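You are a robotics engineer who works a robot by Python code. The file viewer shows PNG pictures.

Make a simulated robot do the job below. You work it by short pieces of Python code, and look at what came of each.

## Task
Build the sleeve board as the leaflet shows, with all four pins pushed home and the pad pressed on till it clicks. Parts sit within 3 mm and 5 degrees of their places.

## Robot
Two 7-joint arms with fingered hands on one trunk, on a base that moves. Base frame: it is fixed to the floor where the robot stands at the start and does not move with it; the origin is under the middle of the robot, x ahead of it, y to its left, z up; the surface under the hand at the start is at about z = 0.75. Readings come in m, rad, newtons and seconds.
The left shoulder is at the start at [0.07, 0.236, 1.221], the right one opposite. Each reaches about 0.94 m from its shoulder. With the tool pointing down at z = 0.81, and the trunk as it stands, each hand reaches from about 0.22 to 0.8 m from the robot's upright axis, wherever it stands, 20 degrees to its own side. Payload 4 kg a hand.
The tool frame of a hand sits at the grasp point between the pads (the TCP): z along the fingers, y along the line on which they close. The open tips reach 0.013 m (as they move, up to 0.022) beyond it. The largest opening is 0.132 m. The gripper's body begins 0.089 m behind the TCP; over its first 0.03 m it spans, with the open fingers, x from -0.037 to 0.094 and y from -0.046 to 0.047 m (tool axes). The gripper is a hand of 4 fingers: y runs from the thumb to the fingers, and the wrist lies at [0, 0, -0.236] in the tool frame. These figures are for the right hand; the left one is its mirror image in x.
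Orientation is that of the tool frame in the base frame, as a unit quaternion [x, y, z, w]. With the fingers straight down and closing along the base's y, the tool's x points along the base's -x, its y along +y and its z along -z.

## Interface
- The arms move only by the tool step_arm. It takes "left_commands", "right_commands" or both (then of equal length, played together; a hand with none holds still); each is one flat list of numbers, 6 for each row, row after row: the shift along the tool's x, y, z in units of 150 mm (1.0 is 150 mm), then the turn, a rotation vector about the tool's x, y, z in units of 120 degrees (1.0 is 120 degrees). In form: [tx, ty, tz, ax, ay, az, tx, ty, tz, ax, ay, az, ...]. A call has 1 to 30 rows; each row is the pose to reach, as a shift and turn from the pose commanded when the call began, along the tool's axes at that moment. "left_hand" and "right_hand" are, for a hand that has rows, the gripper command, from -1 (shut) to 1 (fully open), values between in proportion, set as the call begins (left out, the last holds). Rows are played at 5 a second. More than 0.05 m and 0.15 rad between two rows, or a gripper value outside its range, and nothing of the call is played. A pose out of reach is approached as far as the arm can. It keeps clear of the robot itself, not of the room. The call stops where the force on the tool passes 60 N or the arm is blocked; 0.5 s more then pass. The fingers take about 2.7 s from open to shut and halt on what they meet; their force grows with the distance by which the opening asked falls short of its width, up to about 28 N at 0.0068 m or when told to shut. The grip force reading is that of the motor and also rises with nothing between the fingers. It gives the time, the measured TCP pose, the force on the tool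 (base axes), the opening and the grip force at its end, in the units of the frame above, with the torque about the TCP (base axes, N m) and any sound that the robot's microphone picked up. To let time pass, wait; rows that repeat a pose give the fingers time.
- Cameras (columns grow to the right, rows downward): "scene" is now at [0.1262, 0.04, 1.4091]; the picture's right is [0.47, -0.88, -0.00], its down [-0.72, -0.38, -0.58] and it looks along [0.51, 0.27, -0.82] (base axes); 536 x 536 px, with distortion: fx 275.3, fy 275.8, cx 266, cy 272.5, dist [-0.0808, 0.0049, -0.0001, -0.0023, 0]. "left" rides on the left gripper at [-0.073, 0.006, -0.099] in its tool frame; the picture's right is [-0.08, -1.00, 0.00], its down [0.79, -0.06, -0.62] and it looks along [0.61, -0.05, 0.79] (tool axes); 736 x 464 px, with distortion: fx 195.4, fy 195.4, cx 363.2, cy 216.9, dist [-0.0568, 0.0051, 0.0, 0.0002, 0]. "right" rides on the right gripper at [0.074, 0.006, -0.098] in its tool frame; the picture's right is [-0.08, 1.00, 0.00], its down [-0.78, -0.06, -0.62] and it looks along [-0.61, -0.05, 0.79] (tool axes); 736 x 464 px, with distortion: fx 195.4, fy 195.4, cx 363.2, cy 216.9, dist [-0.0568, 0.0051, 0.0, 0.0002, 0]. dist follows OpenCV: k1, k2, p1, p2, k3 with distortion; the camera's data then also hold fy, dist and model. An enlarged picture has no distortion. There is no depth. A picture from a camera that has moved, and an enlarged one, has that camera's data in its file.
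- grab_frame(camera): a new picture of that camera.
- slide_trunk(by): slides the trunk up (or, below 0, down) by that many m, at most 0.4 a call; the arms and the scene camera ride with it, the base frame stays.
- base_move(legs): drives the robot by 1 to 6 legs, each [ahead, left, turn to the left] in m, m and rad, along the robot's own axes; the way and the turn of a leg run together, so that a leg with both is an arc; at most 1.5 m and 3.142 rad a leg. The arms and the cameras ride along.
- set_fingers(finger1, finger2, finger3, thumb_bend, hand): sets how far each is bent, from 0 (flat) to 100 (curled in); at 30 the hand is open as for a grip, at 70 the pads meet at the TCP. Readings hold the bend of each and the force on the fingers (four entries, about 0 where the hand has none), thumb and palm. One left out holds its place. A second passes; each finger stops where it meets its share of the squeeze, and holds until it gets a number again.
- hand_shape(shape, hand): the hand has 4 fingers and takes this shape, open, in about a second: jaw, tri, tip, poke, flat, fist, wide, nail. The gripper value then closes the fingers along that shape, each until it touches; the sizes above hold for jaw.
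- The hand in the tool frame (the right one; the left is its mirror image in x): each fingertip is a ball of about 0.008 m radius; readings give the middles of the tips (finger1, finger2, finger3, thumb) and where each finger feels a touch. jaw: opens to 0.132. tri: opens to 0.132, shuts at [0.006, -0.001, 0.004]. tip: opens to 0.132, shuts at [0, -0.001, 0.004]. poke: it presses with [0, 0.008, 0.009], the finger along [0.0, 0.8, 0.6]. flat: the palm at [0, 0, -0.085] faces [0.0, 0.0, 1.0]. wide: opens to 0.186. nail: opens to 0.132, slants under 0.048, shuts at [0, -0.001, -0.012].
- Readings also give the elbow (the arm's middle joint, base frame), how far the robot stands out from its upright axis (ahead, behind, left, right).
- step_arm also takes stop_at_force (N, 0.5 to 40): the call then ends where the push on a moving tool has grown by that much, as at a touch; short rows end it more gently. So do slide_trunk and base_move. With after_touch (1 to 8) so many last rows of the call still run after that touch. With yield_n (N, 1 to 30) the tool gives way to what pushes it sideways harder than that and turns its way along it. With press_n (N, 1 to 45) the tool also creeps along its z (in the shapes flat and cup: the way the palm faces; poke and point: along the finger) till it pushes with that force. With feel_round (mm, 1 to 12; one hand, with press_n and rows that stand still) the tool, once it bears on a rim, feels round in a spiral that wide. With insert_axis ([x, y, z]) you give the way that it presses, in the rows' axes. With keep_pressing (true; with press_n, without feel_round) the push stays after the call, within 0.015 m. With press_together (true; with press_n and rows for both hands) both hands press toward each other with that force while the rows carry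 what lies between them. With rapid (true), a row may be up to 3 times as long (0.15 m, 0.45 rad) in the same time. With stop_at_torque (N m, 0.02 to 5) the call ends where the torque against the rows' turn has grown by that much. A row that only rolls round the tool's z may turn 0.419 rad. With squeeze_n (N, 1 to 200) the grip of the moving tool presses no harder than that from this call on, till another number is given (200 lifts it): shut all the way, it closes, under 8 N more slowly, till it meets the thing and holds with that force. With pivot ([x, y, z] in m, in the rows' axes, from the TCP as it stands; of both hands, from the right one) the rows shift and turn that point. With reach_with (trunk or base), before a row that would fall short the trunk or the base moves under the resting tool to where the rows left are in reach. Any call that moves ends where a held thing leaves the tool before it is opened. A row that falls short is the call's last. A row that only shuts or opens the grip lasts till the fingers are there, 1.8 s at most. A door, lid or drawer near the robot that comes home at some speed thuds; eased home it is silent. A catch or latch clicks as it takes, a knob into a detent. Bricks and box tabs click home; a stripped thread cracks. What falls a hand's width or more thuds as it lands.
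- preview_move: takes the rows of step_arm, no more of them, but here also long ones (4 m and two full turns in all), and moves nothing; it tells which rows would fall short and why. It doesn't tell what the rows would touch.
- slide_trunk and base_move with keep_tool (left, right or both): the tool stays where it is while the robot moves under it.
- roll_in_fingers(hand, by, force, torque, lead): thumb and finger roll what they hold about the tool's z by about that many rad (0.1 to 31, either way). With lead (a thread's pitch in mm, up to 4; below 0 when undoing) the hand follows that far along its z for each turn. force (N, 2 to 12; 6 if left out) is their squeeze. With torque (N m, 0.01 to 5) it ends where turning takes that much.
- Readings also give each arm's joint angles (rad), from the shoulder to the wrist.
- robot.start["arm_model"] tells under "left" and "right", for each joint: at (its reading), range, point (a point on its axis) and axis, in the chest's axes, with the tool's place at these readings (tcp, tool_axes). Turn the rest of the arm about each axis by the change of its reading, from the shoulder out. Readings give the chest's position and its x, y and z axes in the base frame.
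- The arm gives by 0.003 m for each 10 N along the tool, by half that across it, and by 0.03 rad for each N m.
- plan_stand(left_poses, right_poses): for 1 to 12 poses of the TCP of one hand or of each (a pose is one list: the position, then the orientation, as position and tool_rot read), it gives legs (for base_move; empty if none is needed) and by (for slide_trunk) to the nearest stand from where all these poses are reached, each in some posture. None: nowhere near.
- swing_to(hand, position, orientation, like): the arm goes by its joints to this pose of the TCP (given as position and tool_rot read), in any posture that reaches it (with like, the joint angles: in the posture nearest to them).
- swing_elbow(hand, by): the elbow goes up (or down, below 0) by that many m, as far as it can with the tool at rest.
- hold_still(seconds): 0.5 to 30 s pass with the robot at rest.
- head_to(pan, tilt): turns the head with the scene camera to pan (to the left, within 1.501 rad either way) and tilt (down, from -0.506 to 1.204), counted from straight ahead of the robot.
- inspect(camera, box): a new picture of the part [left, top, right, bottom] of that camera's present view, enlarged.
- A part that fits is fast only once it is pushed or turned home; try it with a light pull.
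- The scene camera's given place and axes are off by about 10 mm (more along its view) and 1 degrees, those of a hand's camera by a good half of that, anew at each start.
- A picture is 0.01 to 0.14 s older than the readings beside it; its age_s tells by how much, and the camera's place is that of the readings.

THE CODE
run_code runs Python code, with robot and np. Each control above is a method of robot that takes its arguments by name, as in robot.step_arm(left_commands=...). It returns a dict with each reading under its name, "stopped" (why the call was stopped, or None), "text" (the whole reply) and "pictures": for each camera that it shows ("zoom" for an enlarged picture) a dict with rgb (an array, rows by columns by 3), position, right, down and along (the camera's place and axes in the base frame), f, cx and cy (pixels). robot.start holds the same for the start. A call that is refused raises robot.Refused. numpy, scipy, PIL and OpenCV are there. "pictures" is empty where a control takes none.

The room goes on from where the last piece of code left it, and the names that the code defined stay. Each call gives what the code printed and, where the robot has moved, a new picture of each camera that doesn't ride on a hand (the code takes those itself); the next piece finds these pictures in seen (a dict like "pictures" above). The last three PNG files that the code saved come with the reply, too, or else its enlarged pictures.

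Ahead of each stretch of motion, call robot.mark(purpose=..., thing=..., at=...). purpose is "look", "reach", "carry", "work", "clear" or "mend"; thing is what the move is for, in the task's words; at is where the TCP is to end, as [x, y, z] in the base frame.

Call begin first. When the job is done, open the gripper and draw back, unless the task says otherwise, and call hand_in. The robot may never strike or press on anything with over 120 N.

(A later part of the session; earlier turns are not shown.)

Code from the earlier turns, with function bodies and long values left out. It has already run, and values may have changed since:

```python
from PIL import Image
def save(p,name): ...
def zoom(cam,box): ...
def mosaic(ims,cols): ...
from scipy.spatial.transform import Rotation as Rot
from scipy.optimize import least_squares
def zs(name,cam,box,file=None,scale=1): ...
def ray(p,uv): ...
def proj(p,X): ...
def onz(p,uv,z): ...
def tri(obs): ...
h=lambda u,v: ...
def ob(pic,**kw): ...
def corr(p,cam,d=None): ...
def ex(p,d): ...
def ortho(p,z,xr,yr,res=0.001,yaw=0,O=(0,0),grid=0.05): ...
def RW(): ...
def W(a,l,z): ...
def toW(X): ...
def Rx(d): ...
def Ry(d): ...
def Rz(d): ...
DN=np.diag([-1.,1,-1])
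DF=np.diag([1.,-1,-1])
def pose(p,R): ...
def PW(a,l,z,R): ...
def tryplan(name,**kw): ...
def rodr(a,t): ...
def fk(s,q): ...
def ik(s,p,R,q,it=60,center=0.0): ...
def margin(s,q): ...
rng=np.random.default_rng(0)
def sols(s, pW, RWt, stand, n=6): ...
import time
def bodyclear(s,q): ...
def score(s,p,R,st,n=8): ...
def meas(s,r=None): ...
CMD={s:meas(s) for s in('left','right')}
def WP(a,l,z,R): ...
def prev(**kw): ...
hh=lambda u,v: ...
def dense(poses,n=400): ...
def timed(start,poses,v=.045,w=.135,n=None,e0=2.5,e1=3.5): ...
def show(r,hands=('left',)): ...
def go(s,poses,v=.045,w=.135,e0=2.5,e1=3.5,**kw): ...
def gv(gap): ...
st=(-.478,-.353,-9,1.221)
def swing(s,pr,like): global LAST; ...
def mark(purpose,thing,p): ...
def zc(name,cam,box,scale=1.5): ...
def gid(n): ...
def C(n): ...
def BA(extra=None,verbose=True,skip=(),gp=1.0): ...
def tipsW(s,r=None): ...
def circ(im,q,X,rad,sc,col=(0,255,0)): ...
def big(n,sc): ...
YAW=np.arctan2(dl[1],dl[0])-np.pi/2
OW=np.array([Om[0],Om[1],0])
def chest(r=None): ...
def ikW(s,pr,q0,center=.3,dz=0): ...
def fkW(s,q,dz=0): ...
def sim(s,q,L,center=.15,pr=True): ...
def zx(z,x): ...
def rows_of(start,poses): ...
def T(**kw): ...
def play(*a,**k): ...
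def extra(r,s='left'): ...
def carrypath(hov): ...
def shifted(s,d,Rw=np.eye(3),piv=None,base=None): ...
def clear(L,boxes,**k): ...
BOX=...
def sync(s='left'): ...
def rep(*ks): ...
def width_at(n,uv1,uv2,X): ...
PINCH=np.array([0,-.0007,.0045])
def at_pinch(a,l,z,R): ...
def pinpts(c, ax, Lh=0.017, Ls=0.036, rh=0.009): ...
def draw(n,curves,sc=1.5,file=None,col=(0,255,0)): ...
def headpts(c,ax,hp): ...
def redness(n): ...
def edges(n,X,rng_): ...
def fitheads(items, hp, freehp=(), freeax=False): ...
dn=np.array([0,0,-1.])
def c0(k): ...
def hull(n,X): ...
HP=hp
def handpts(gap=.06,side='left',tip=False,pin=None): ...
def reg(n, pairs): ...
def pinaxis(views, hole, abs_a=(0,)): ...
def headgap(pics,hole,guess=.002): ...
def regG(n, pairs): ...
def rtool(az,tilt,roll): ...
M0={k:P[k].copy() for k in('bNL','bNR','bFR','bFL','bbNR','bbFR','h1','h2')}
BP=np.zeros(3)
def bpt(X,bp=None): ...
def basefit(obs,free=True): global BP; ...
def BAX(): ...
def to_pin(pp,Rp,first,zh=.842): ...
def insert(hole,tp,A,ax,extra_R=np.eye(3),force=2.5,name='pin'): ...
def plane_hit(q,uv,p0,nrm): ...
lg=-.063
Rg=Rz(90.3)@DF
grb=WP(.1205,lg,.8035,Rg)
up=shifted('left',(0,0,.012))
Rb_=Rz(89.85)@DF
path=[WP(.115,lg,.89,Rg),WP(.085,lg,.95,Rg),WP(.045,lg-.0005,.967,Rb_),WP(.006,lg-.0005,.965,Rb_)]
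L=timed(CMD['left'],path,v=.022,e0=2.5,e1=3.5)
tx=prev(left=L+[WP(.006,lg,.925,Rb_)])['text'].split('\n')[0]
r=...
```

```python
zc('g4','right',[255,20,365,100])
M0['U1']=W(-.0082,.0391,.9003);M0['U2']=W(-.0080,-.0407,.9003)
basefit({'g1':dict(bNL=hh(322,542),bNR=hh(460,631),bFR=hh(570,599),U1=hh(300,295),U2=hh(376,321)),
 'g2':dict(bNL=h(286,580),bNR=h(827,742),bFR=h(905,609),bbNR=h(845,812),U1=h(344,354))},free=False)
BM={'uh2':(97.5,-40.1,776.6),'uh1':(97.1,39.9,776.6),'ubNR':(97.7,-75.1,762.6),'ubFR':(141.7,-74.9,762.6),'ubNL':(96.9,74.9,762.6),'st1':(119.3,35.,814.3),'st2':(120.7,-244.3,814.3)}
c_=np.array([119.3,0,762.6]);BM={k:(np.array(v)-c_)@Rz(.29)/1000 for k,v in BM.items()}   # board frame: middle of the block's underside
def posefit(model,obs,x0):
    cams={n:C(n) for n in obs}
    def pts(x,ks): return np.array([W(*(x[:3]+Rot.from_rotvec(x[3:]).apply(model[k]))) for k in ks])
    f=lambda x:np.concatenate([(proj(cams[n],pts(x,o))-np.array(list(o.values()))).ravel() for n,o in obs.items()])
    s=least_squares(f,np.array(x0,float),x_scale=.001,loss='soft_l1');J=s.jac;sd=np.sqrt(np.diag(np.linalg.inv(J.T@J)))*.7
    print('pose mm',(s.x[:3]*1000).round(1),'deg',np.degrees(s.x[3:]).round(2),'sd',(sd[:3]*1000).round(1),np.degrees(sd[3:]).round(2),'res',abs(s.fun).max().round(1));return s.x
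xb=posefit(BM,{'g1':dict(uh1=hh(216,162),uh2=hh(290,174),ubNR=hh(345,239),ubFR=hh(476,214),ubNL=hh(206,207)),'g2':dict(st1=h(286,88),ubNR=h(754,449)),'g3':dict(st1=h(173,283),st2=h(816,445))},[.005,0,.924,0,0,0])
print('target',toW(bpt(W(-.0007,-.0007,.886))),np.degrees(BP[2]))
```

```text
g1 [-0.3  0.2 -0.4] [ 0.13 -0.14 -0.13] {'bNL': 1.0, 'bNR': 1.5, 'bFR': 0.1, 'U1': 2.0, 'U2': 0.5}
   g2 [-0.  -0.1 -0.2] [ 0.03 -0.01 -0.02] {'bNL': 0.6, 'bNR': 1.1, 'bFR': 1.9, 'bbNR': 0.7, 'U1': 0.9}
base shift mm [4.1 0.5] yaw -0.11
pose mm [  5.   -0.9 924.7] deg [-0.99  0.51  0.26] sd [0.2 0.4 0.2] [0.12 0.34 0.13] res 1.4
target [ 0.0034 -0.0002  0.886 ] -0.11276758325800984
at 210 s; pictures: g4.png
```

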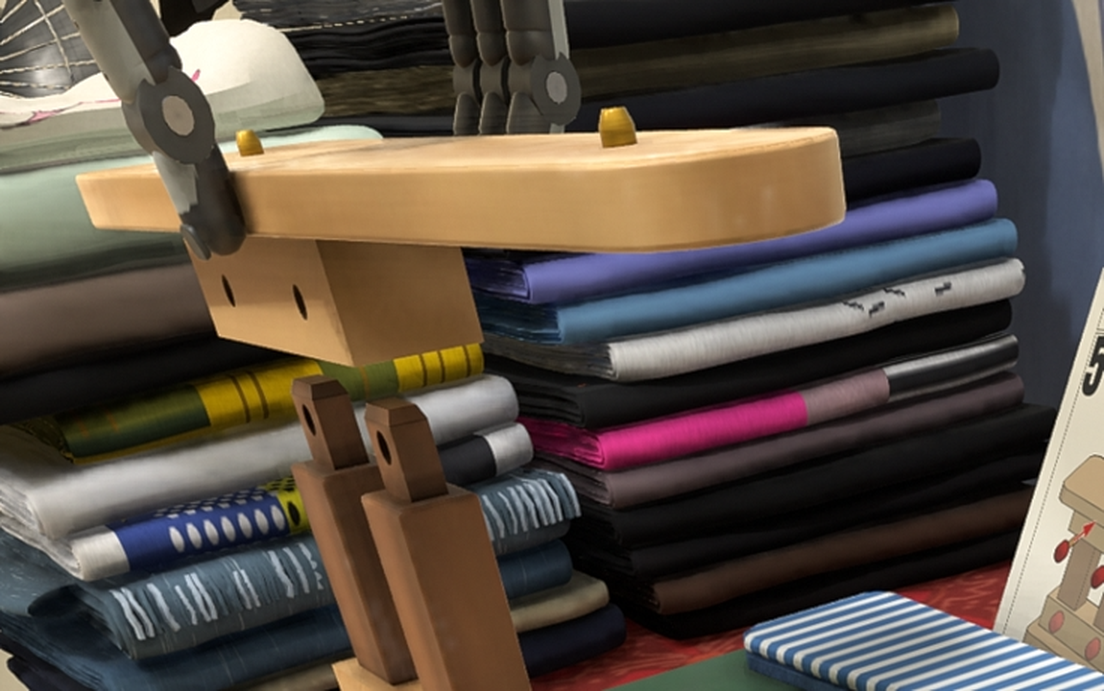

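```python
xb=posefit(BM,{'g1':dict(uh1=hh(216,162),uh2=hh(290,174),ubNR=hh(345,239),ubFR=hh(476,214),ubNL=hh(206,207)),'g4':dict(st1=hh(246,131),st2=hh(615,108)),'g2':dict(st1=h(286,88),ubNR=h(754,449)),'g3':dict(st1=h(173,283),st2=h(816,445))},xb)
sync();tg=np.array([.0034,-.0003,.886]);d=tg-xb[:3]
Rc=Rz(np.degrees(BP[2]))@Rot.from_rotvec(-xb[3:]*[1,.7,1]).as_matrix()
a1=shifted('left',(d[0],d[1],-.006),Rc,xb[:3]);a2=shifted('left',(d[0],d[1],d[2]-.004),Rc,xb[:3])
L=timed(CMD['left'],[a1],n=3,e0=1,e1=0)+timed(a1,[a2],v=.0035,e0=0,e1=1.5);z0=CMD['left'][0][2]
r=play(left=L,stop_at_force=5.5);extra(r);print('went down',z0-meas('left')[0][2],'of',-d[2])
zc('t5','right',[255,35,365,115]);zc('t6','scene',[135,215,235,315],2)
```

```text
pose mm [  4.7   0.  923.5] deg [-1.    2.98  0.58] sd [0.2 0.3 0.2] [0.06 0.41 0.09] res 5.9
t 215.2 stopped: stopped in row 14 (left hand): the force on the tool changed by as much as was asked; the commanded pose now lies on the row's line, as far along as the tool got
  left W [ 0.0038 -0.0662  0.927 ] F(W) [ 0.1  0.5 -2. ] T [0.05, 0.06, 0.02] gap 0.0729 ff [4.0, 4.0, 4.1, 0.1, 12.6, 0.0]
    q [2.131, 1.136, -2.192, 2.136, -1.37, 0.094, 2.662] elbow [0.2213, 0.5406, 1.2932] err mm [-0.8 -1.5  4.9] deg [ 0.16  0.21 -0.2 ]
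  > left joints allow a turn about the tool's z of: [5.585, -0.349]
  > stopped in row 14 (left hand): the force on the tool changed by as much as was asked; the commanded pose now lies on the row's line, as far along as the tool got
    left_gripper_force: 13.4
    left_shape: jaw
    left_bend: [50.0, 49.0, 48.0, 47.0]
    left_fingertips: [[-0.0228, 0.0423, 0.004], [0.0, 0.043, 0.0056], [0.0232, 0.0436, 0.005], [-0.0001, -0.0479, 0.0037]]
    left_touch: [[-0.0237, 0.0358, 0.0049], [0.0005, 0.0375, 0.0047], [0.023, 0.0375, 0.0051], [-0.0002, -0.041, 0.0041]]
went down 0.037699999999999956 of 0.03753115590940437
at 218 s; pictures: scene, t5.png, t6.png
```

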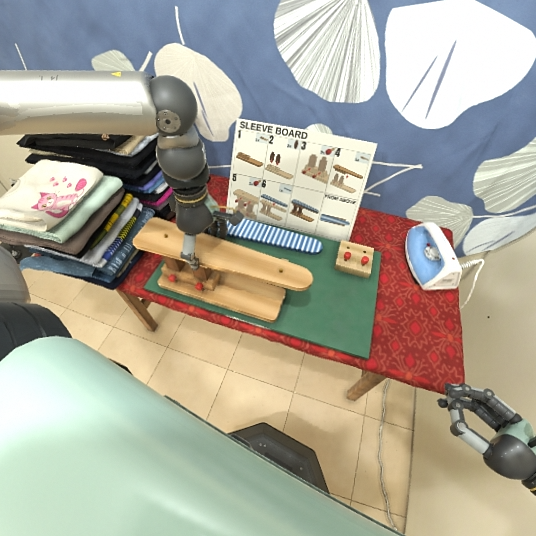

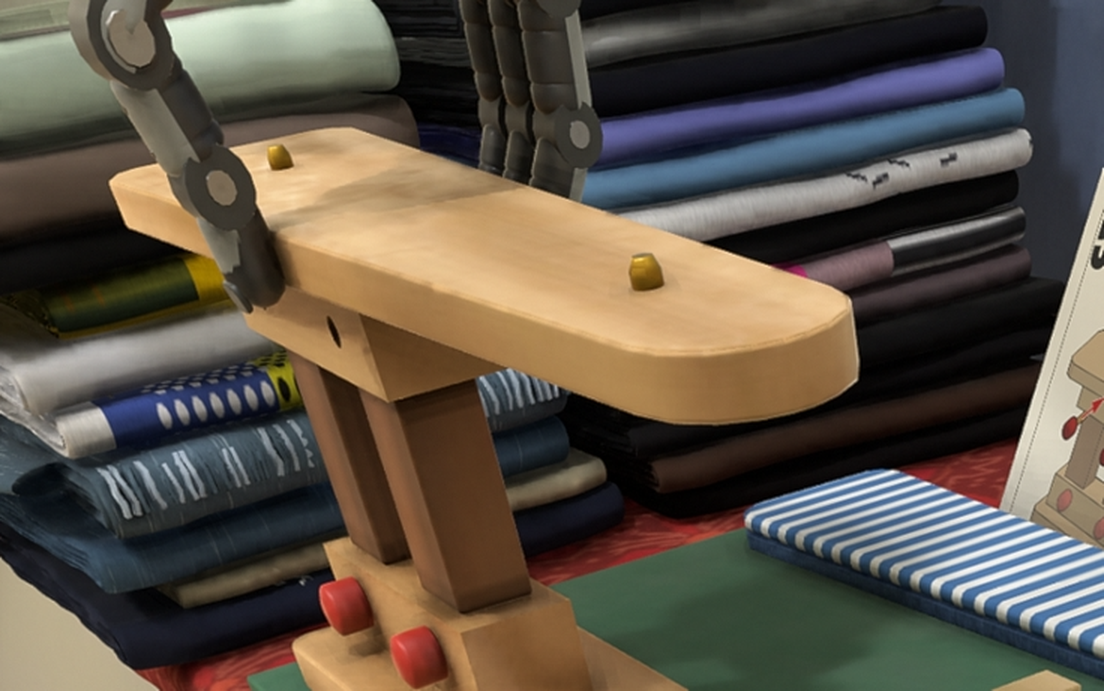

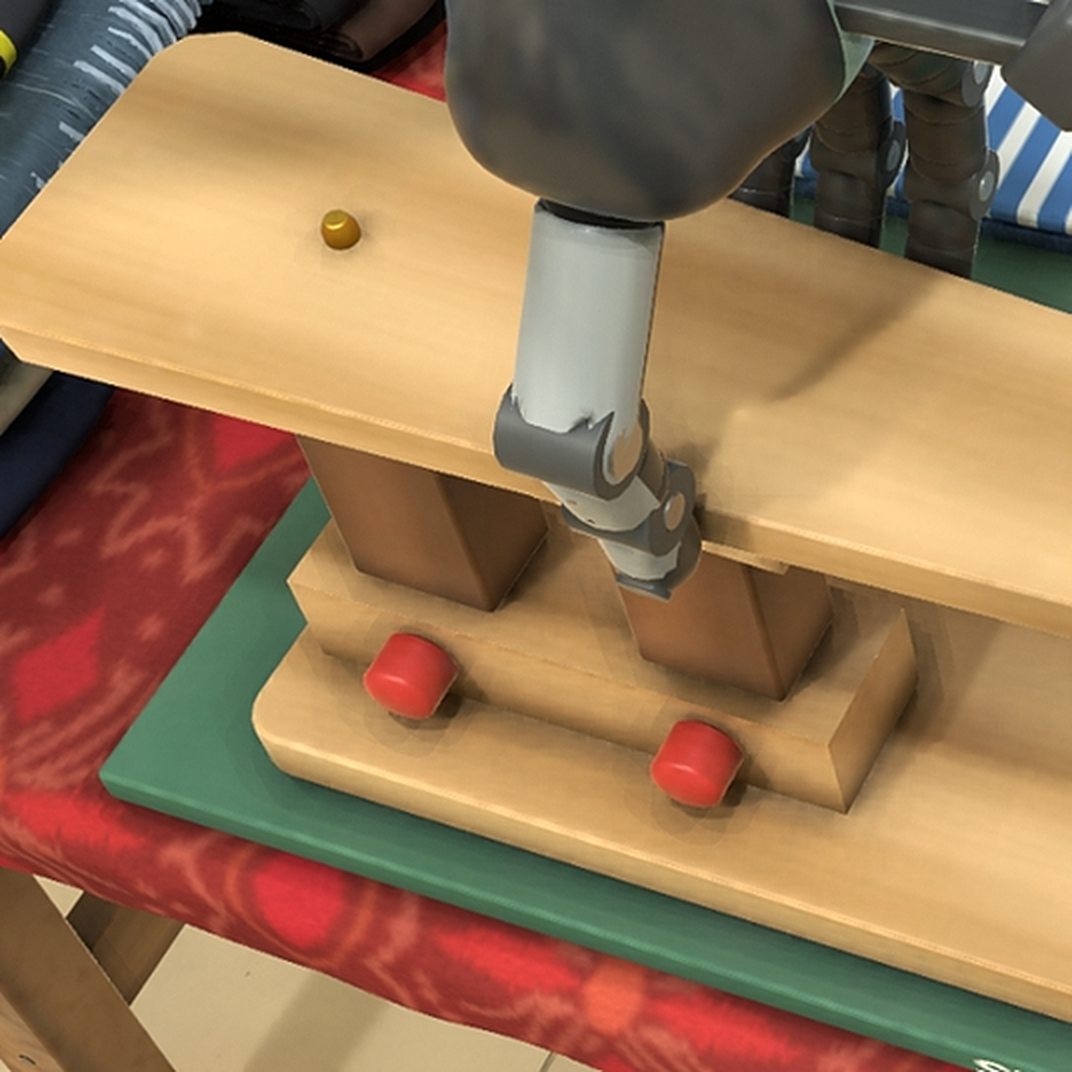

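```python
basefit({'t5':dict(bNL=hh(323,542),bNR=hh(461,631),bFR=hh(570,599)),'t6':dict(bNL=h(286,580),bNR=h(827,742),bFR=h(904,609),bbNR=h(845,812))},free=False)
print('stud1',T(t5=hh(275,146),t6=h(338,219)),'corner',T(t5=hh(387,402),t6=h(782,574)))
for k in('st1','st2'): BM[k][2]=.8155-.7626
xb=posefit(BM,{'t5':dict(uh2=hh(335,333),ubNR=hh(387,402),ubNL=hh(246,323),st1=hh(276,146),st2=hh(643,256)),'t6':dict(st1=h(338,219),ubNR=h(782,574))},[.004,0,.886,0,0,0])
```

```text
t5 [-0.4 -0.1 -0.2] [ 0.08 -0.16 -0.09] {'bNL': 0.0, 'bNR': 0.9, 'bFR': 0.9}
   t6 [-0. -0. -0.] [ 0.04  0.   -0.04] {'bNL': 0.3, 'bNR': 0.8, 'bFR': 2.0, 'bbNR': 0.4}
base shift mm [4.2 0.5] yaw -0.12
stud1 (array([0.0024, 0.0321, 0.9397]), array([0.2, 0.2])) corner (array([-0.0189, -0.0756,  0.885 ]), array([0.1, 0.1]))
pose mm [  3.3  -1.1 886.7] deg [ 1.42 -0.51 -0.4 ] sd [0.3 0.4 0.3] [0.08 0.35 0.08] res 2.7
at 218 s; pictures: none, as the robot has not moved
```

```python
a1=shifted('left',(0,0,-.0015),Rx(-1.9)@Rz(.2)@Ry(.5),(.0035,-.05,.886))
mark('work','board',a1[0])
r=play(left=timed(CMD['left'],[a1],n=4,e0=1,e1=1)+[a1,a1],stop_at_force=12);extra(r)
zc('t5','right',[255,35,365,115]);zc('t6','scene',[135,215,235,315],2)
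```

```text
t 219.4 stopped: None
  left W [ 0.0047 -0.0644  0.9266] F(W) [-0.2 -1.2 -0.2] T [0.03, 0.05, 0.07] gap 0.0729 ff [4.1, 4.2, 4.1, 0.1, 12.7, 0.1]
    q [2.133, 1.169, -2.189, 2.126, -1.361, 0.108, 2.627] elbow [0.2127, 0.5452, 1.2914] err mm [0.5 0.4 0.6] deg [ 0.04 -0.43 -0.05]
  > left joints allow a turn about the tool's z of: [5.585, -0.349]
    left_mean force: [-0.08, -0.25, -0.77]
    left_gripper_force: 13.2
    left_shape: jaw
    left_bend: [50.0, 49.0, 48.0, 47.0]
    left_fingertips: [[-0.0228, 0.0423, 0.004], [0.0, 0.043, 0.0056], [0.0232, 0.0436, 0.005], [-0.0001, -0.0479, 0.0037]]
    left_touch: [[-0.0231, 0.036, 0.0047], [0.0, 0.038, 0.0055], [0.0226, 0.0388, 0.0053], [0.0, -0.0408, 0.0036]]
at 221 s; pictures: scene, t5.png, t6.png
```

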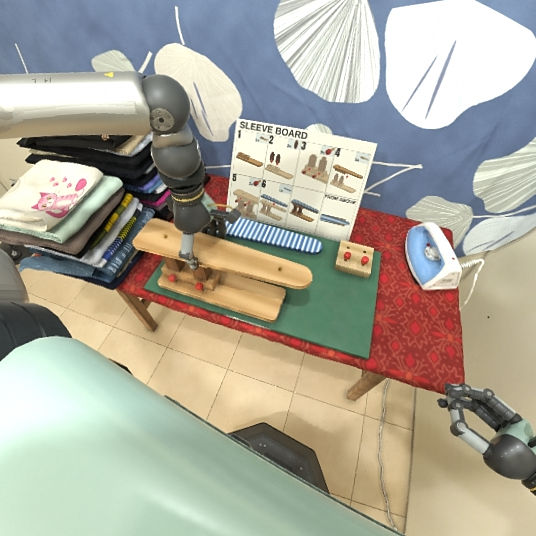

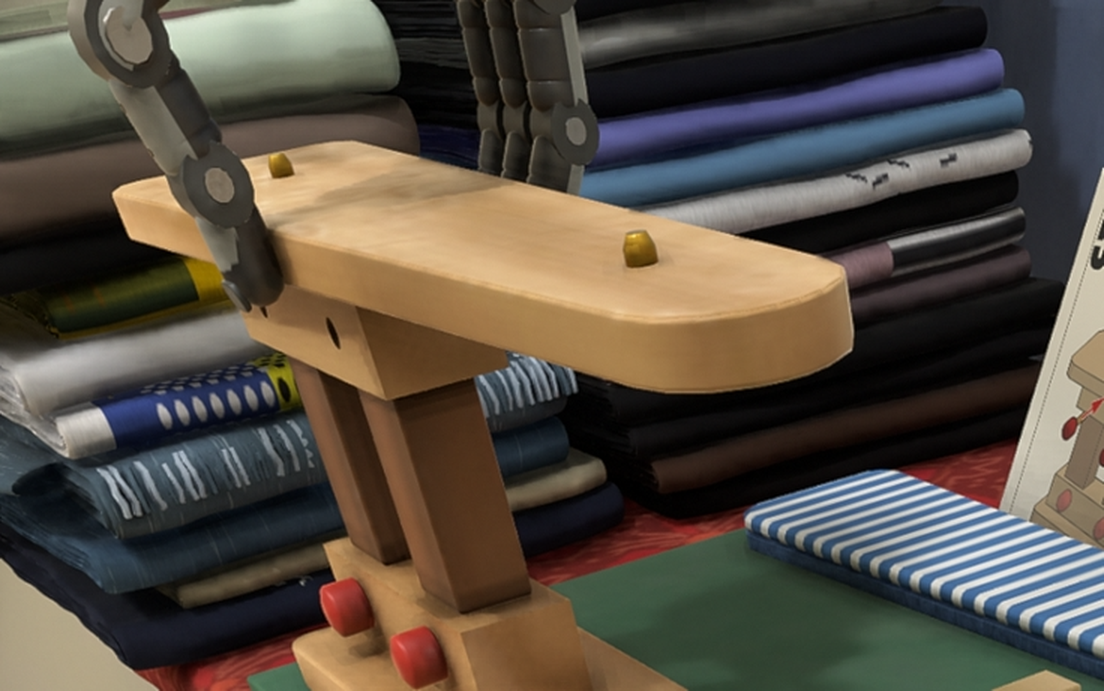

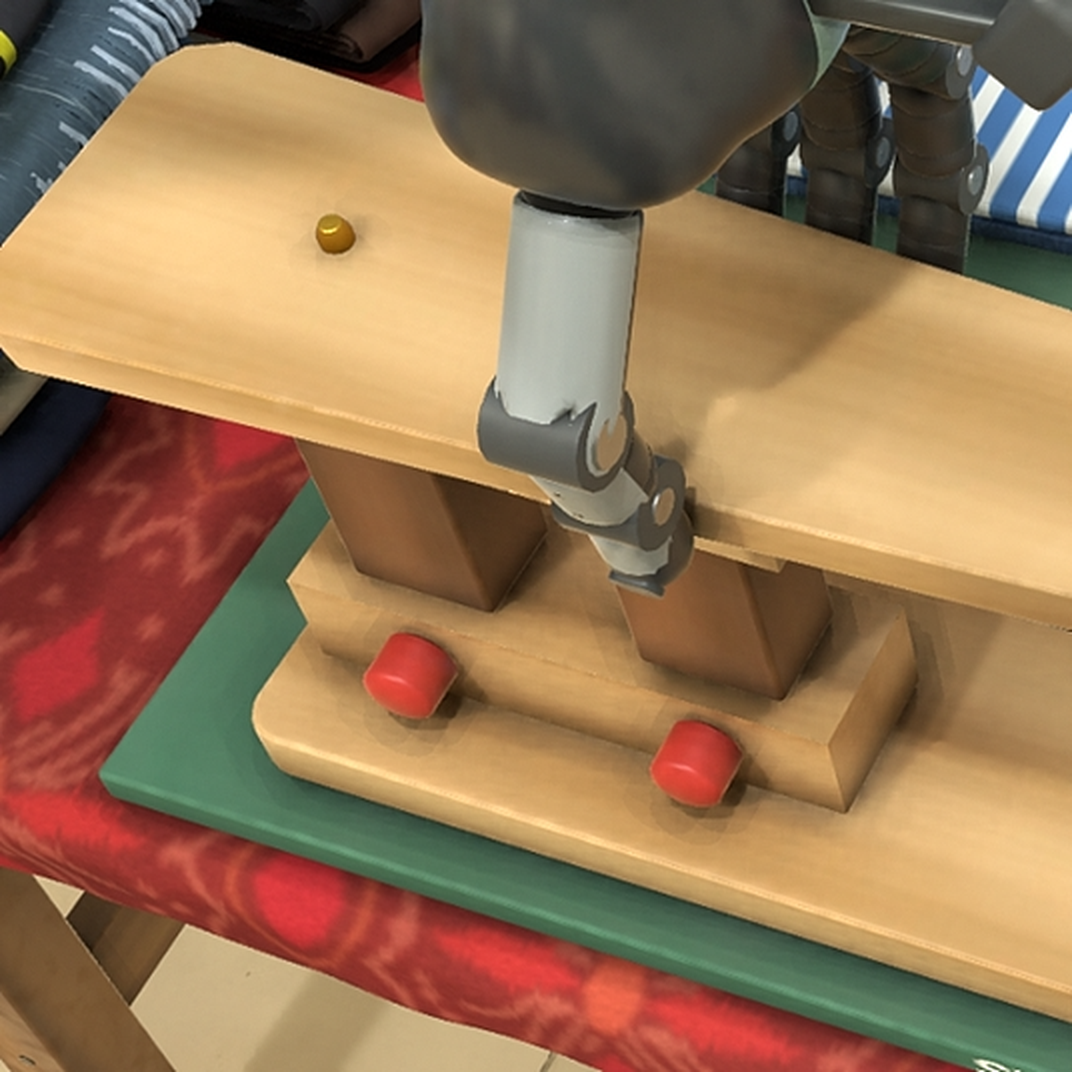

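```python
p0=CMD['left'];upb=WP(.02,-.085,.965,Rz(85)@DF)
mark('clear','board',upb[0])
r=play(left=[p0,p0]+timed(p0,[shifted('left',(0,0,.022)),upb],v=.015,e0=2,e1=2),left_hand=gv(.1))
r=robot.hand_shape(shape='tip',hand='left');LAST=r;sync()
zc('h1','right',[255,35,365,115]);zc('h2','scene',[135,215,235,315],2)
qn=np.array(LAST['left_joint angles'])
for ph in(8,12,16):
    for nm,pz,R in(('NR',(.2015,-.4394,.815),Rz(-30)@Ry(-ph)@DF),('NRup',(.2015,-.4394,.86),Rz(-30)@Ry(-ph)@DF),('pre2',(-.088,-.04,.902),Rx(-15)@Ry(-90+ph)@DN),('pre1',(-.088,.04,.902),Rx(-15)@Ry(-90+ph)@DN)):
        o=sols('left',pz,R,st,8);print(ph,nm,[(q.round(2).tolist(),round(float(margin('left',q)),2)) for q in o[:1]])
```

```text
t 225.2 stopped: None
  left W [ 0.0196 -0.0854  0.9651] F(W) [ 1.2 -0.1  0.1] T [0.01, 0.02, 0.02] gap 0.0979 ff [0.0, 0.0, 0.0, 0.0, 0.1, 0.0]
    q [2.22, 1.059, -2.199, 2.07, -1.379, 0.239, 2.583] elbow [0.2343, 0.5259, 1.3212] err mm [-0.4 -0.4  0.1] deg [-0.29 -0.37  0.11]
  > left joints allow a turn about the tool's z of: [5.585, -0.349]
8 NR [([1.47, -0.06, -1.81, 0.65, -1.22, 0.08, 0.37], 0.25)]
8 NRup [([1.59, -0.03, -1.91, 0.77, -1.22, 0.2, 0.49], 0.25)]
8 pre2 [([-0.99, -0.2, 0.57, 2.41, -0.39, 0.1, 2.13], 0.1)]
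8 pre1 [([-0.73, -0.23, 1.0, 2.29, -0.79, 0.14, 2.25], 0.17)]
12 NR [([1.4, 0.06, -1.57, 0.8, -1.24, -0.19, 0.34], 0.22)]
12 NRup [([1.51, 0.08, -1.65, 0.89, -1.27, -0.08, 0.44], 0.19)]
12 pre2 [([-0.96, -0.21, 0.64, 2.45, -0.49, 0.01, 2.18], 0.06)]
12 pre1 [([-0.72, -0.21, 1.05, 2.32, -0.86, 0.07, 2.31], 0.19)]
16 NR [([1.46, 0.13, -1.74, 1.0, -1.11, -0.13, 0.5], 0.36)]
16 NRup [([1.44, 0.15, -1.53, 1.02, -1.27, -0.24, 0.44], 0.2)]
16 pre2 [([-0.93, -0.22, 0.71, 2.49, -0.59, -0.08, 2.24], 0.03)]
16 pre1 [([-0.7, -0.18, 1.09, 2.35, -0.93, -0.0, 2.38], 0.16)]
at 228 s; pictures: scene, h1.png, h2.png
```

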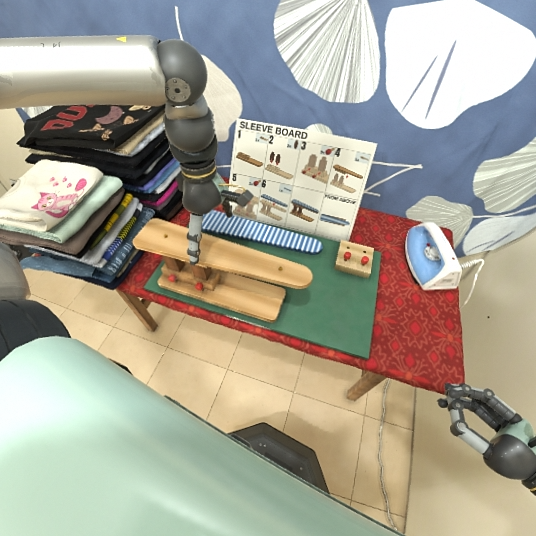

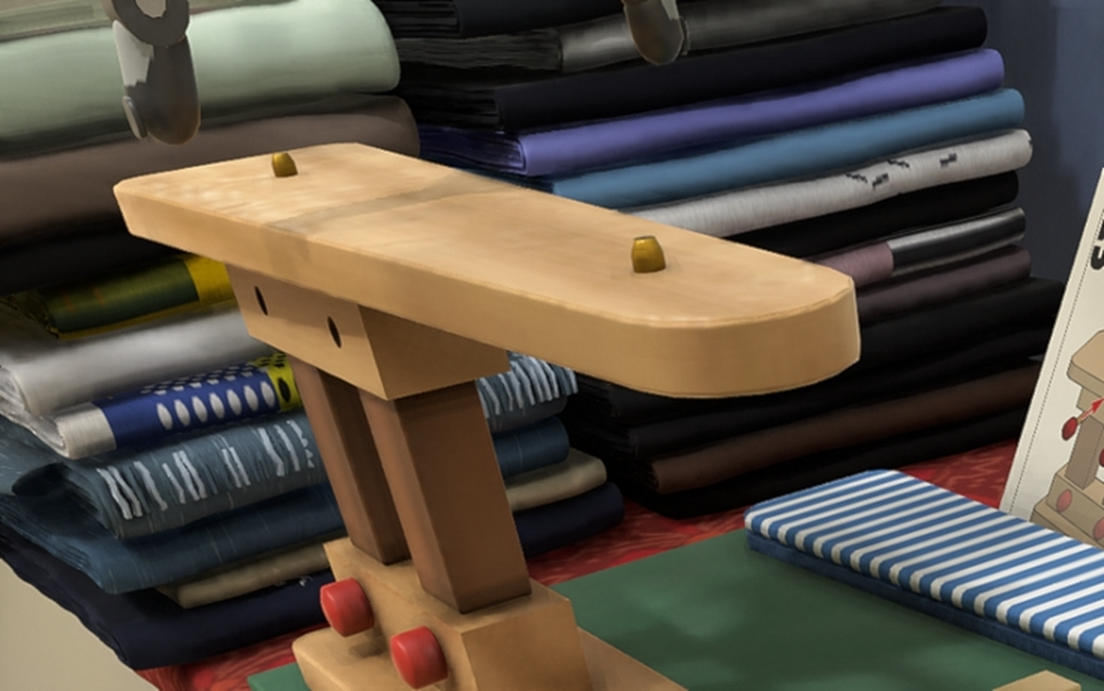

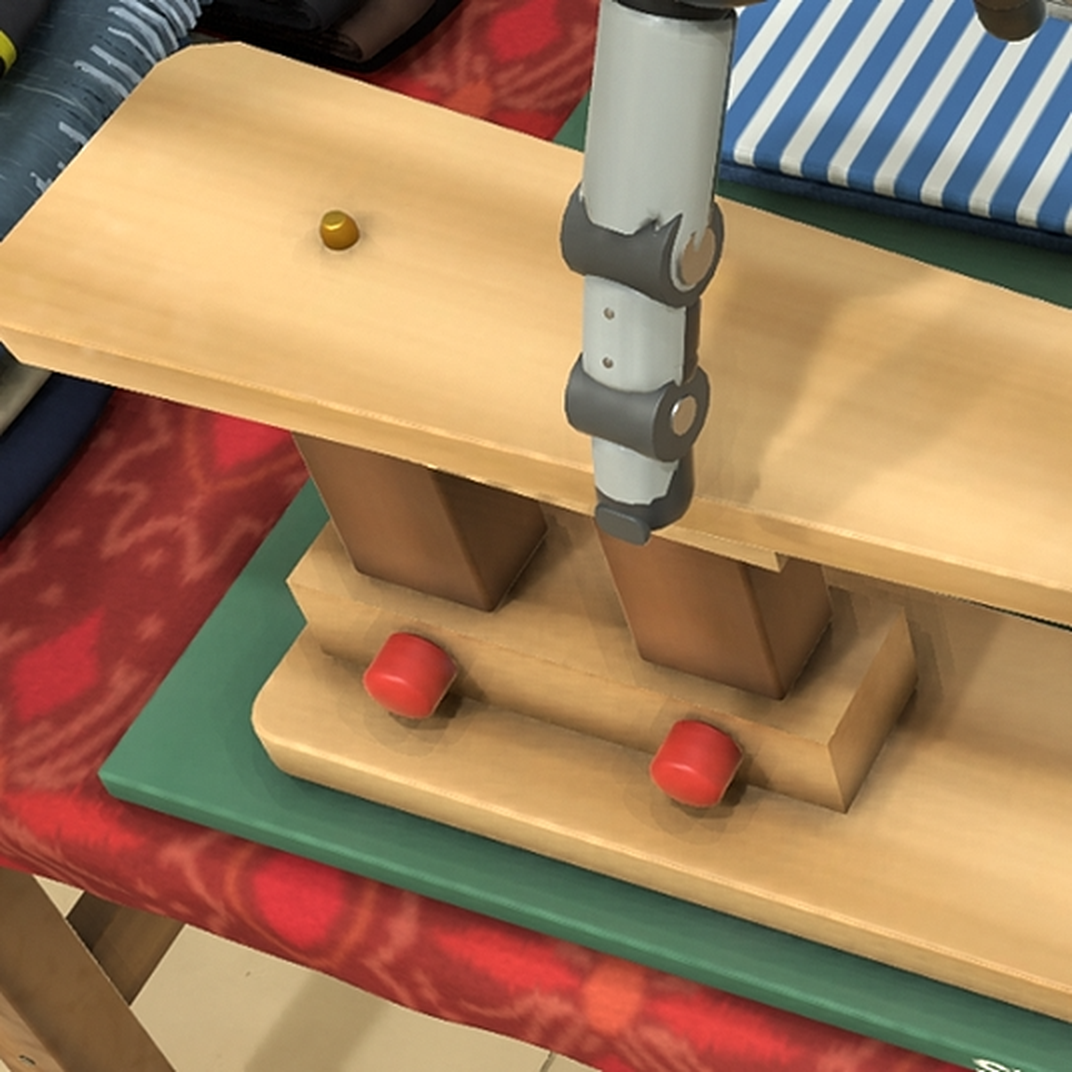

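```python
basefit({'h1':dict(bNL=hh(323,542),bNR=hh(461,631),bFR=hh(570,599)),'h2':dict(bNL=h(286,580),bNR=h(827,742),bFR=h(904,609),bbNR=h(845,812))},free=False)
xb=posefit(BM,{'h1':dict(uh2=hh(335,333),uh1=hh(262,301),ubNR=hh(387,401),ubNL=hh(249,335),ubFR=hh(509,373),st1=hh(281,153),st2=hh(645,238)),'h2':dict(st1=h(336,220),ubNR=h(778,572))},[.004,0,.886,0,0,0])
def bm(k): return W(*(xb[:3]+Rot.from_rotvec(xb[3:]).apply(BM[k] if isinstance(k,str) else k)))
print(toW(bm('uh1')),toW(bm('uh2')))
del BOX['board']
BOX.update({'bdL':((-.044,-.1,.917),(.051,.107,.94)),'bdR':((-.035,-.317,.917),(.042,-.1,.94)),'ublock':((-.019,-.076,.886),(.026,.075,.917)),'prop':((.1,-.26,.76),(.145,-.21,.795)),
 'rhand':((-.24,-.72,.86),(-.10,-.575,1.03))})
ph=7;pp=np.array([.2015,-.4394]);Rp=Rz(-30)@Ry(-ph)@DF
hovp=at_pinch(pp[0],pp[1],.842,Rp);grp=at_pinch(pp[0],pp[1],.810,Rp)
path=[WP(.10,-.2,.975,Rz(45)@DF),WP(.19,-.39,.92,Rz(-15)@Ry(-5)@DF),hovp]
L=timed(CMD['left'],path,w=.13,v=.045,e0=2,e1=3);print(len(L),clear(L,BOX,gap=.09,tip=True));qq=sim('left',qn,L+[grp],pr=False)
Ri=Rx(-15)@Ry(-90+ph)@DN;hw=toW(bm('uh2'))
pre=at_pinch(-.078,hw[1]+.001,hw[2],Ri)
Y1=zx([.15,-.45,-.88],[.85,-.15,-.1]);Y2=zx([.3,-.85,-.42],[.35,.3,-.9]);Y3=zx([.72,-.68,-.1],[0,0,-1])
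def via(lend): return [WP(.06,-.43,.915,Y1),WP(-.115,-.37,.885,Y2),WP(-.135,-.2,.875,Y3),WP(-.115,lend-.045,.893,Rz(-12)@Ri)]
lift=at_pinch(pp[0],pp[1],.85,Rp)
L2=timed(lift,[WP(.185,-.44,.88,Rp)]+via(hw[1])+[pre],w=.146,v=.048,e0=2,e1=2.5);print(len(L2),clear(L2,BOX,gap=.018,tip=True,pin=ph));qq=sim('left',qq[-1],[lift]+L2)
print(prev(left=L[1::3]+[grp,lift]+L2[1::2]+[pre,at_pinch(-.035,hw[1],hw[2],Ri)])['text'].split('\n')[0])
```

```text
h1 [-0.4 -0.  -0.2] [ 0.07 -0.15 -0.09] {'bNL': 0.1, 'bNR': 0.9, 'bFR': 0.9}
   h2 [-0.  -0.1  0. ] [ 0.05  0.   -0.04] {'bNL': 0.3, 'bNR': 0.8, 'bFR': 2.0, 'bbNR': 0.4}
base shift mm [4.2 0.4] yaw -0.13
pose mm [  3.5   0.  885. ] deg [ 0.33  0.85 -0.22] sd [0.2 0.4 0.2] [0.06 0.3  0.08] res 2.3
[-0.0181  0.04    0.8995] [-0.0184 -0.04    0.8991]
19 {'post1': (0.1058, 0, 17), 'block': (0.1375, 0, 17), 'plate': (0.1679, 0, 17), 'pins': (0.0185, 18, 17), 'iron': (0.0064, 18, 11), 'stack': (0.2343, 0, 25), 'table': (0.0697, 18, 4), 'post2': (0.0462, 0, 17), 'pin2': (0.1445, 0, 17), 'pin1': (0.1788, 0, 17), 'bdL': (0.0129, 0, 17), 'bdR': (0.0166, 1, 17), 'ublock': (0.0377, 0, 17), 'prop': (0.1409, 12, 17), 'rhand': (0.2264, 18, 0)}
30 {'post1': (0.0563, 29, 4), 'block': (0.0635, 23, 11), 'plate': (0.0644, 23, 11), 'pins': (-0.0026, 0, 28), 'iron': (0.0063, 0, 11), 'stack': (0.1133, 29, 0), 'table': (0.0504, 0, 28), 'post2': (0.0186, 29, 28), 'pin2': (0.056, 24, 11), 'pin1': (0.0551, 29, 15), 'bdL': (0.0139, 29, 28), 'bdR': (-0.003, 16, 12), 'ublock': (0.011, 29, 28), 'prop': (0.1648, 18, 11), 'rhand': (0.1219, 7, 0)}
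     0 [ 1.69 -0.08 -2.2   0.83 -1.04  0.44  0.67] 0.0 [0.41 0.18 1.24]
     3 [ 1.75  0.2  -1.94  1.3  -1.07  0.21  0.93] 0.0 [0.41 0.28 1.27]
     6 [ 1.64  0.57 -1.75  1.87 -0.93 -0.08  1.36] 0.0 [0.38 0.4  1.24]
     9 [ 1.48  0.77 -1.67  2.09 -0.8  -0.14  1.66] 0.0 [0.34 0.45 1.19]
     12 [ 1.26  0.97 -1.63  2.26 -0.57 -0.23  1.85] 0.0 [0.28 0.5  1.15]
     15 [ 0.99  1.14 -1.63  2.38 -0.22 -0.3   1.91] 0.0 [0.21 0.54 1.12]
     18 [ 0.67  1.23 -1.69  2.44  0.24 -0.26  1.86] 0.0 [0.16 0.55 1.1 ]
     21 [ 0.32  1.35 -1.77  2.38  0.77  0.1   1.86] 0.0 [0.1  0.57 1.12]
     24 [ 0.08  1.35 -1.77  2.28  1.22  0.27  2.17] 0.0 [0.07 0.57 1.11]
     27 [-0.39  1.31 -1.36  2.34  1.46  0.15  2.33] 0.0 [0.03 0.56 1.11]
     30 [-0.72  1.23 -0.88  2.36  1.46 -0.01  2.35] 0.0 [-0.01  0.55  1.1 ]
every row is in reach
at 231 s; pictures: scene
```

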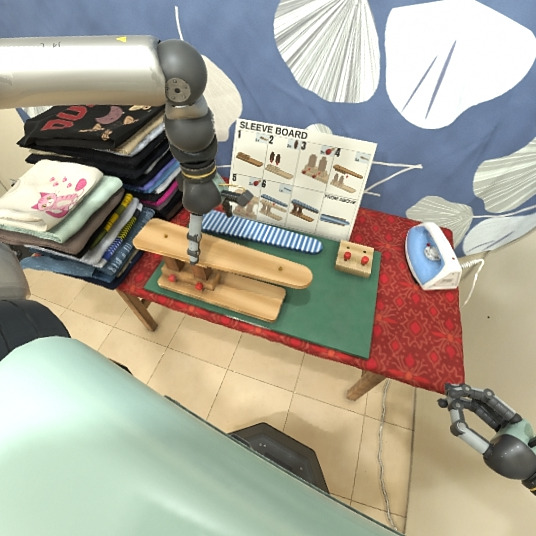

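```python
mark('reach','third pin',grp[0])
r=play(left=L,left_hand=gv(.03));sync();print(r['chest position'])
zc('i1','left',[290,110,450,240]);zc('i2','right',[405,75,495,150])
def headxy(n,c,z=.8002):
    cs,axs,_,cnt,res=fitheads([(W(c[0],c[1],z),dn,[n])],HP);o=C(n)['position'];X=o+(cs[0]-o)*(z-o[2])/(cs[0][2]-o[2]);print('fit',toW(cs[0]),'on plane',toW(X),cnt,round(res,2));draw(n,[hull(n,headpts(X,dn,HP))]);return toW(X)
hx=headxy('i1',pp);p_,R_=meas('left');print('pinch',toW(p_+R_@PINCH))
```

```text
t 236.1 stopped: None
  left W [ 0.1992 -0.4393  0.8447] F(W) [ 0.1 -1.   0.7] T [0.01, 0.0, -0.01] gap 0.0305 ff [0.0, 0.1, 0.0, 0.0, 0.0, 0.0]
    q [1.695, -0.075, -2.227, 0.869, -1.004, 0.44, 0.707] elbow [0.4133, 0.1827, 1.244] err mm [-1.5  0.4 -1.8] deg [ 0.12  0.33 -0.07]
  > left joints allow a turn about the tool's z of: [4.014, -2.793]
[0.0047, -0.0017, 1.2184]
fit [ 0.2007 -0.4372  0.8012] on plane [ 0.2013 -0.4375  0.8002] [[('i1', 33)]] 0.16
pinch [ 0.2    -0.439   0.8402]
at 238 s; pictures: scene, i2.png, i1.png
```

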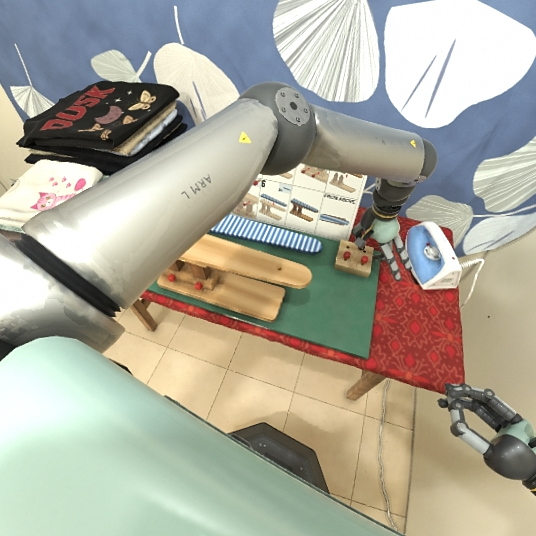

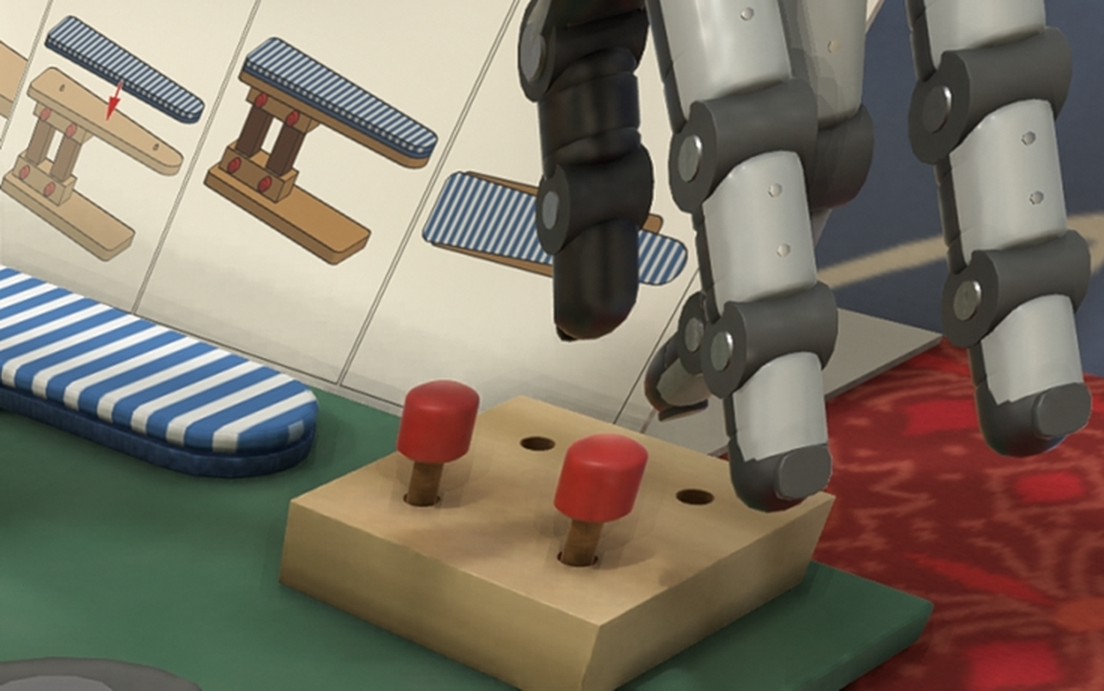

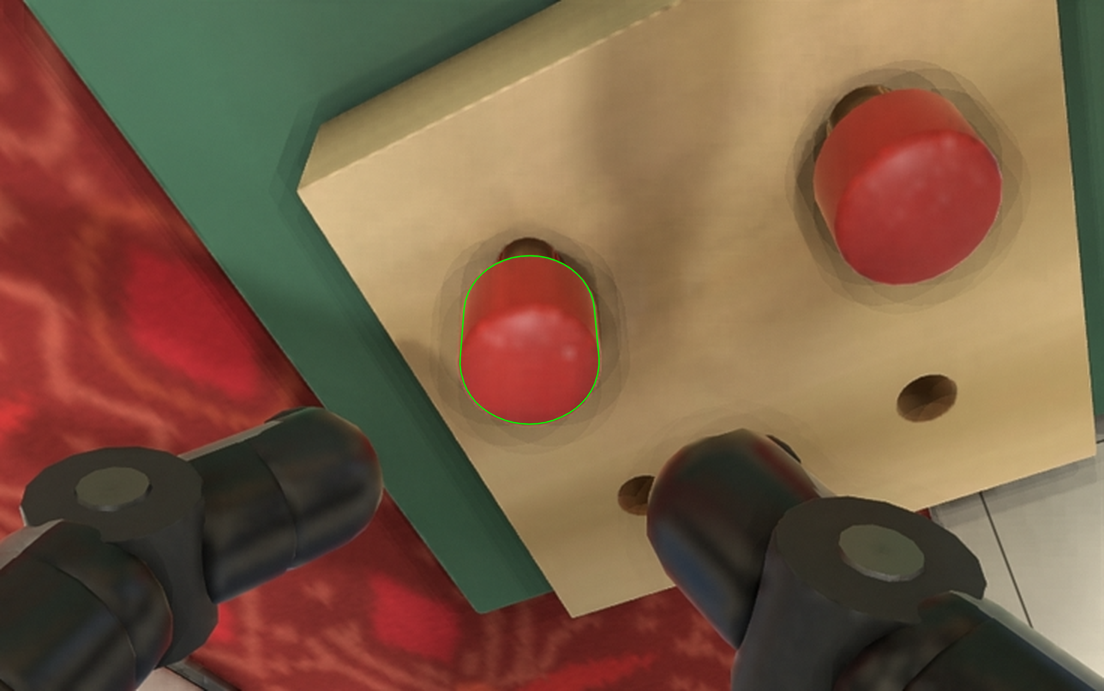

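```python
def pickpin(hx,Rp,name,at,zp=.8108):
    p_,R_=meas('left');pn=toW(p_+R_@PINCH);az=np.r_[Rp[:2,0]/np.linalg.norm(Rp[:2,0])]
    t=hx[:2]-.0008*az-.0010*Rp[:2,1];g=shifted('left',(t[0]-pn[0],t[1]-pn[1],zp-pn[2]))
    r=play(left=timed(CMD['left'],[g],v=.009,e0=1.5,e1=2),quiet=True)
    r=play(left=[g]*2,left_hand=-1,squeeze_n=8);extra(r)
    if min(r['left_finger forces'][1],r['left_finger forces'][4])>4:
        mark('carry',name,at)
        r=play(left=timed(CMD['left'],[shifted('left',(0,0,.04))],v=.008,e0=1.5,e1=1));extra(r);sync()
pickpin(hx,Rp,'third pin',W(-.035,-.04,.90))
zc('t5','left',[290,130,450,260])
SH=toW(np.array([.0047+.0662,.2342,1.22]))
def wristd(L): return min(np.linalg.norm(toW(p-R[:,2]*.236)-SH) for p,R in L)
def mkvia(x,lend):
    return [WP(x[0],x[1],x[2],Y1),WP(x[3],x[4],x[5],Y2),WP(x[6],x[7],x[8],Y3),WP(x[9],lend-.045,x[10],Rz(-12)@Ri)]
BX={k:BOX[k] for k in('bdL','bdR','ublock','post1','post2','plate','table','rhand','block','pin2','pin1')}
def cost(x):
    L=timed(CMD['left'],[WP(.185,-.44,.88,Rp)]+mkvia(x,hw[1])+[pre],w=.146,v=.048,e0=2,e1=2.5)
    c=clear(L[:-4],BX,gap=.018,tip=True,pin=ph);return sum(max(0,.032-v[0])**2 for v in c.values())*1e3+max(0,.305-wristd(L))**2*2e3+.3*np.sum((x-x0)**2)+.002*len(L),c,L
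x0=np.array([.06,-.45,.915,-.135,-.39,.875,-.15,-.2,.87,-.12,.893]);best=x0.copy();cb=cost(best)[0];t=time.time()
while time.time()-t<12:
    x=best+rng.normal(0,.008,11)*(rng.random(11)<.4);c=cost(x)[0]
    if c<cb: best,cb=x,c
c,cl_,L2=cost(best);print(best.round(3),c,cl_,wristd(L2),len(L2));print(prev(left=L2[:30])['text'].split('\n')[0])
```

```text
t 243.7 stopped: None
  left W [ 0.2018 -0.4363  0.816 ] F(W) [-0.6  0.1 -0.2] T [0.01, -0.04, -0.01] gap 0.014 ff [0.1, 7.3, 0.1, 0.0, 6.9, 0.1]
    q [1.639, -0.084, -2.244, 0.826, -0.974, 0.424, 0.695] elbow [0.4148, 0.1823, 1.223] err mm [1.5 0.3 0.7] deg [-0.11  0.04 -0.01]
  > left joints allow a turn about the tool's z of: [4.014, -2.967]
    left_mean force: [-0.11, -0.13, 0.36]
    left_gripper_force: 8.4
    left_shape: tip
    left_bend: [14.0, 66.0, 15.0, 65.0]
    left_fingertips: [[-0.0232, 0.0902, -0.0034], [0.0005, 0.0136, 0.0052], [0.0227, 0.0874, -0.0007], [-0.0003, -0.0159, 0.0029]]
    left_touch: [-, [0.0016, 0.0087, 0.0055], -, [0.0008, -0.0094, 0.0027]]
t 246.1 stopped: None
  left W [ 0.2    -0.4367  0.8568] F(W) [-0.6  0.4 -0.5] T [0.04, -0.01, 0.01] gap 0.014 ff [0.0, 7.0, 0.0, 0.1, 7.1, 0.1]
    q [1.714, -0.058, -2.206, 0.887, -1.028, 0.436, 0.695] elbow [0.4129, 0.1882, 1.251] err mm [-0.3 -0.2  1.5] deg [-0. -0. -0.]
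  > left joints allow a turn about the tool's z of: [4.014, -2.793]
    left_gripper_force: 8.0
    left_shape: tip
    left_bend: [26.0, 66.0, 17.0, 66.0]
    left_fingertips: [[-0.0223, 0.0776, 0.0041], [0.0005, 0.0136, 0.0052], [0.0238, 0.0862, 0.0001], [-0.0003, -0.0159, 0.0029]]
    left_touch: [-, [0.0004, 0.0091, 0.0054], -, [0.0013, -0.0088, 0.0029]]
[ 0.028 -0.465  0.922 -0.155 -0.39   0.86  -0.148 -0.199  0.867 -0.123  0.901] 0.06060713716426074 {'bdL': (0.0427, 22, 0), 'bdR': (0.0319, 10, 21), 'ublock': (0.062, 23, 0), 'post1': (0.0902, 25, 0), 'post2': (0.0724, 23, 0), 'plate': (0.0646, 22, 11), 'table': (0.0526, 0, 28), 'rhand': (0.071, 8, 0), 'block': (0.0727, 23, 11), 'pin2': (0.0654, 23, 11), 'pin1': (0.0923, 25, 11)} 0.3052139843666626 30
every row is in reach
at 249 s; pictures: scene, t5.png
```

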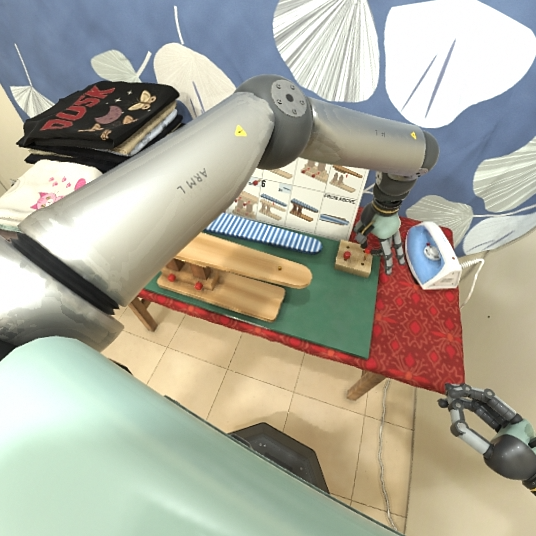

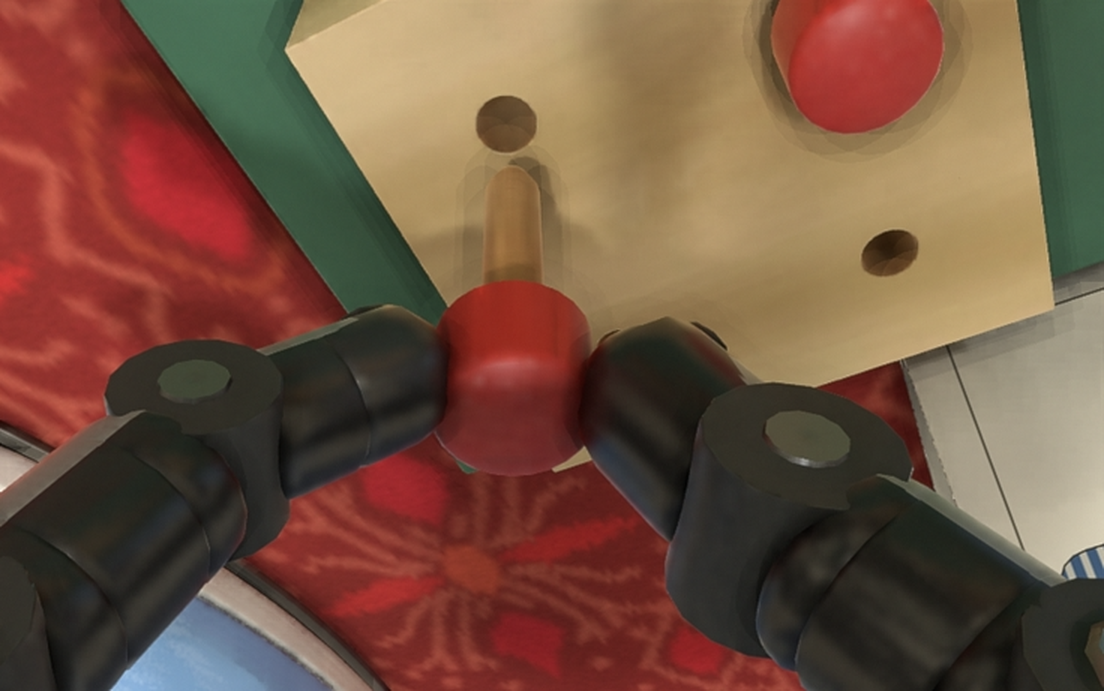

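```python
VIA=best.copy()
r=play(left=L2);extra(r)
zc('j1','left',[260,110,480,270]);zc('j2','right',[245,42,325,102]);zc('j3','scene',[140,235,220,315],2)
```

```text
t 258.2 stopped: None
  left W [-0.0806 -0.0369  0.8972] F(W) [-0.5 -0.1  0. ] T [0.02, -0.04, -0.02] gap 0.0149 ff [0.0, 6.9, 0.0, 0.1, 6.9, 0.1]
    q [-0.754, 1.208, -0.826, 2.358, 1.436, -0.009, 2.351] elbow [-0.0131, 0.5523, 1.1] err mm [ 1.9  1.2 -2.2] deg [-0.21 -0.08  0.21]
  > left joints allow a turn about the tool's z of: [5.236, -0.524]
    left_gripper_force: 7.9
    left_shape: tip
    left_bend: [26.0, 67.0, 16.0, 65.0]
    left_fingertips: [[-0.0223, 0.0776, 0.0041], [0.0005, 0.0136, 0.0052], [0.0232, 0.087, -0.0005], [-0.0003, -0.0159, 0.0029]]
    left_touch: [-, [0.0004, 0.0078, 0.0046], -, [0.0006, -0.0092, 0.0031]]
at 262 s; pictures: scene, j1.png, j2.png, j3.png
```

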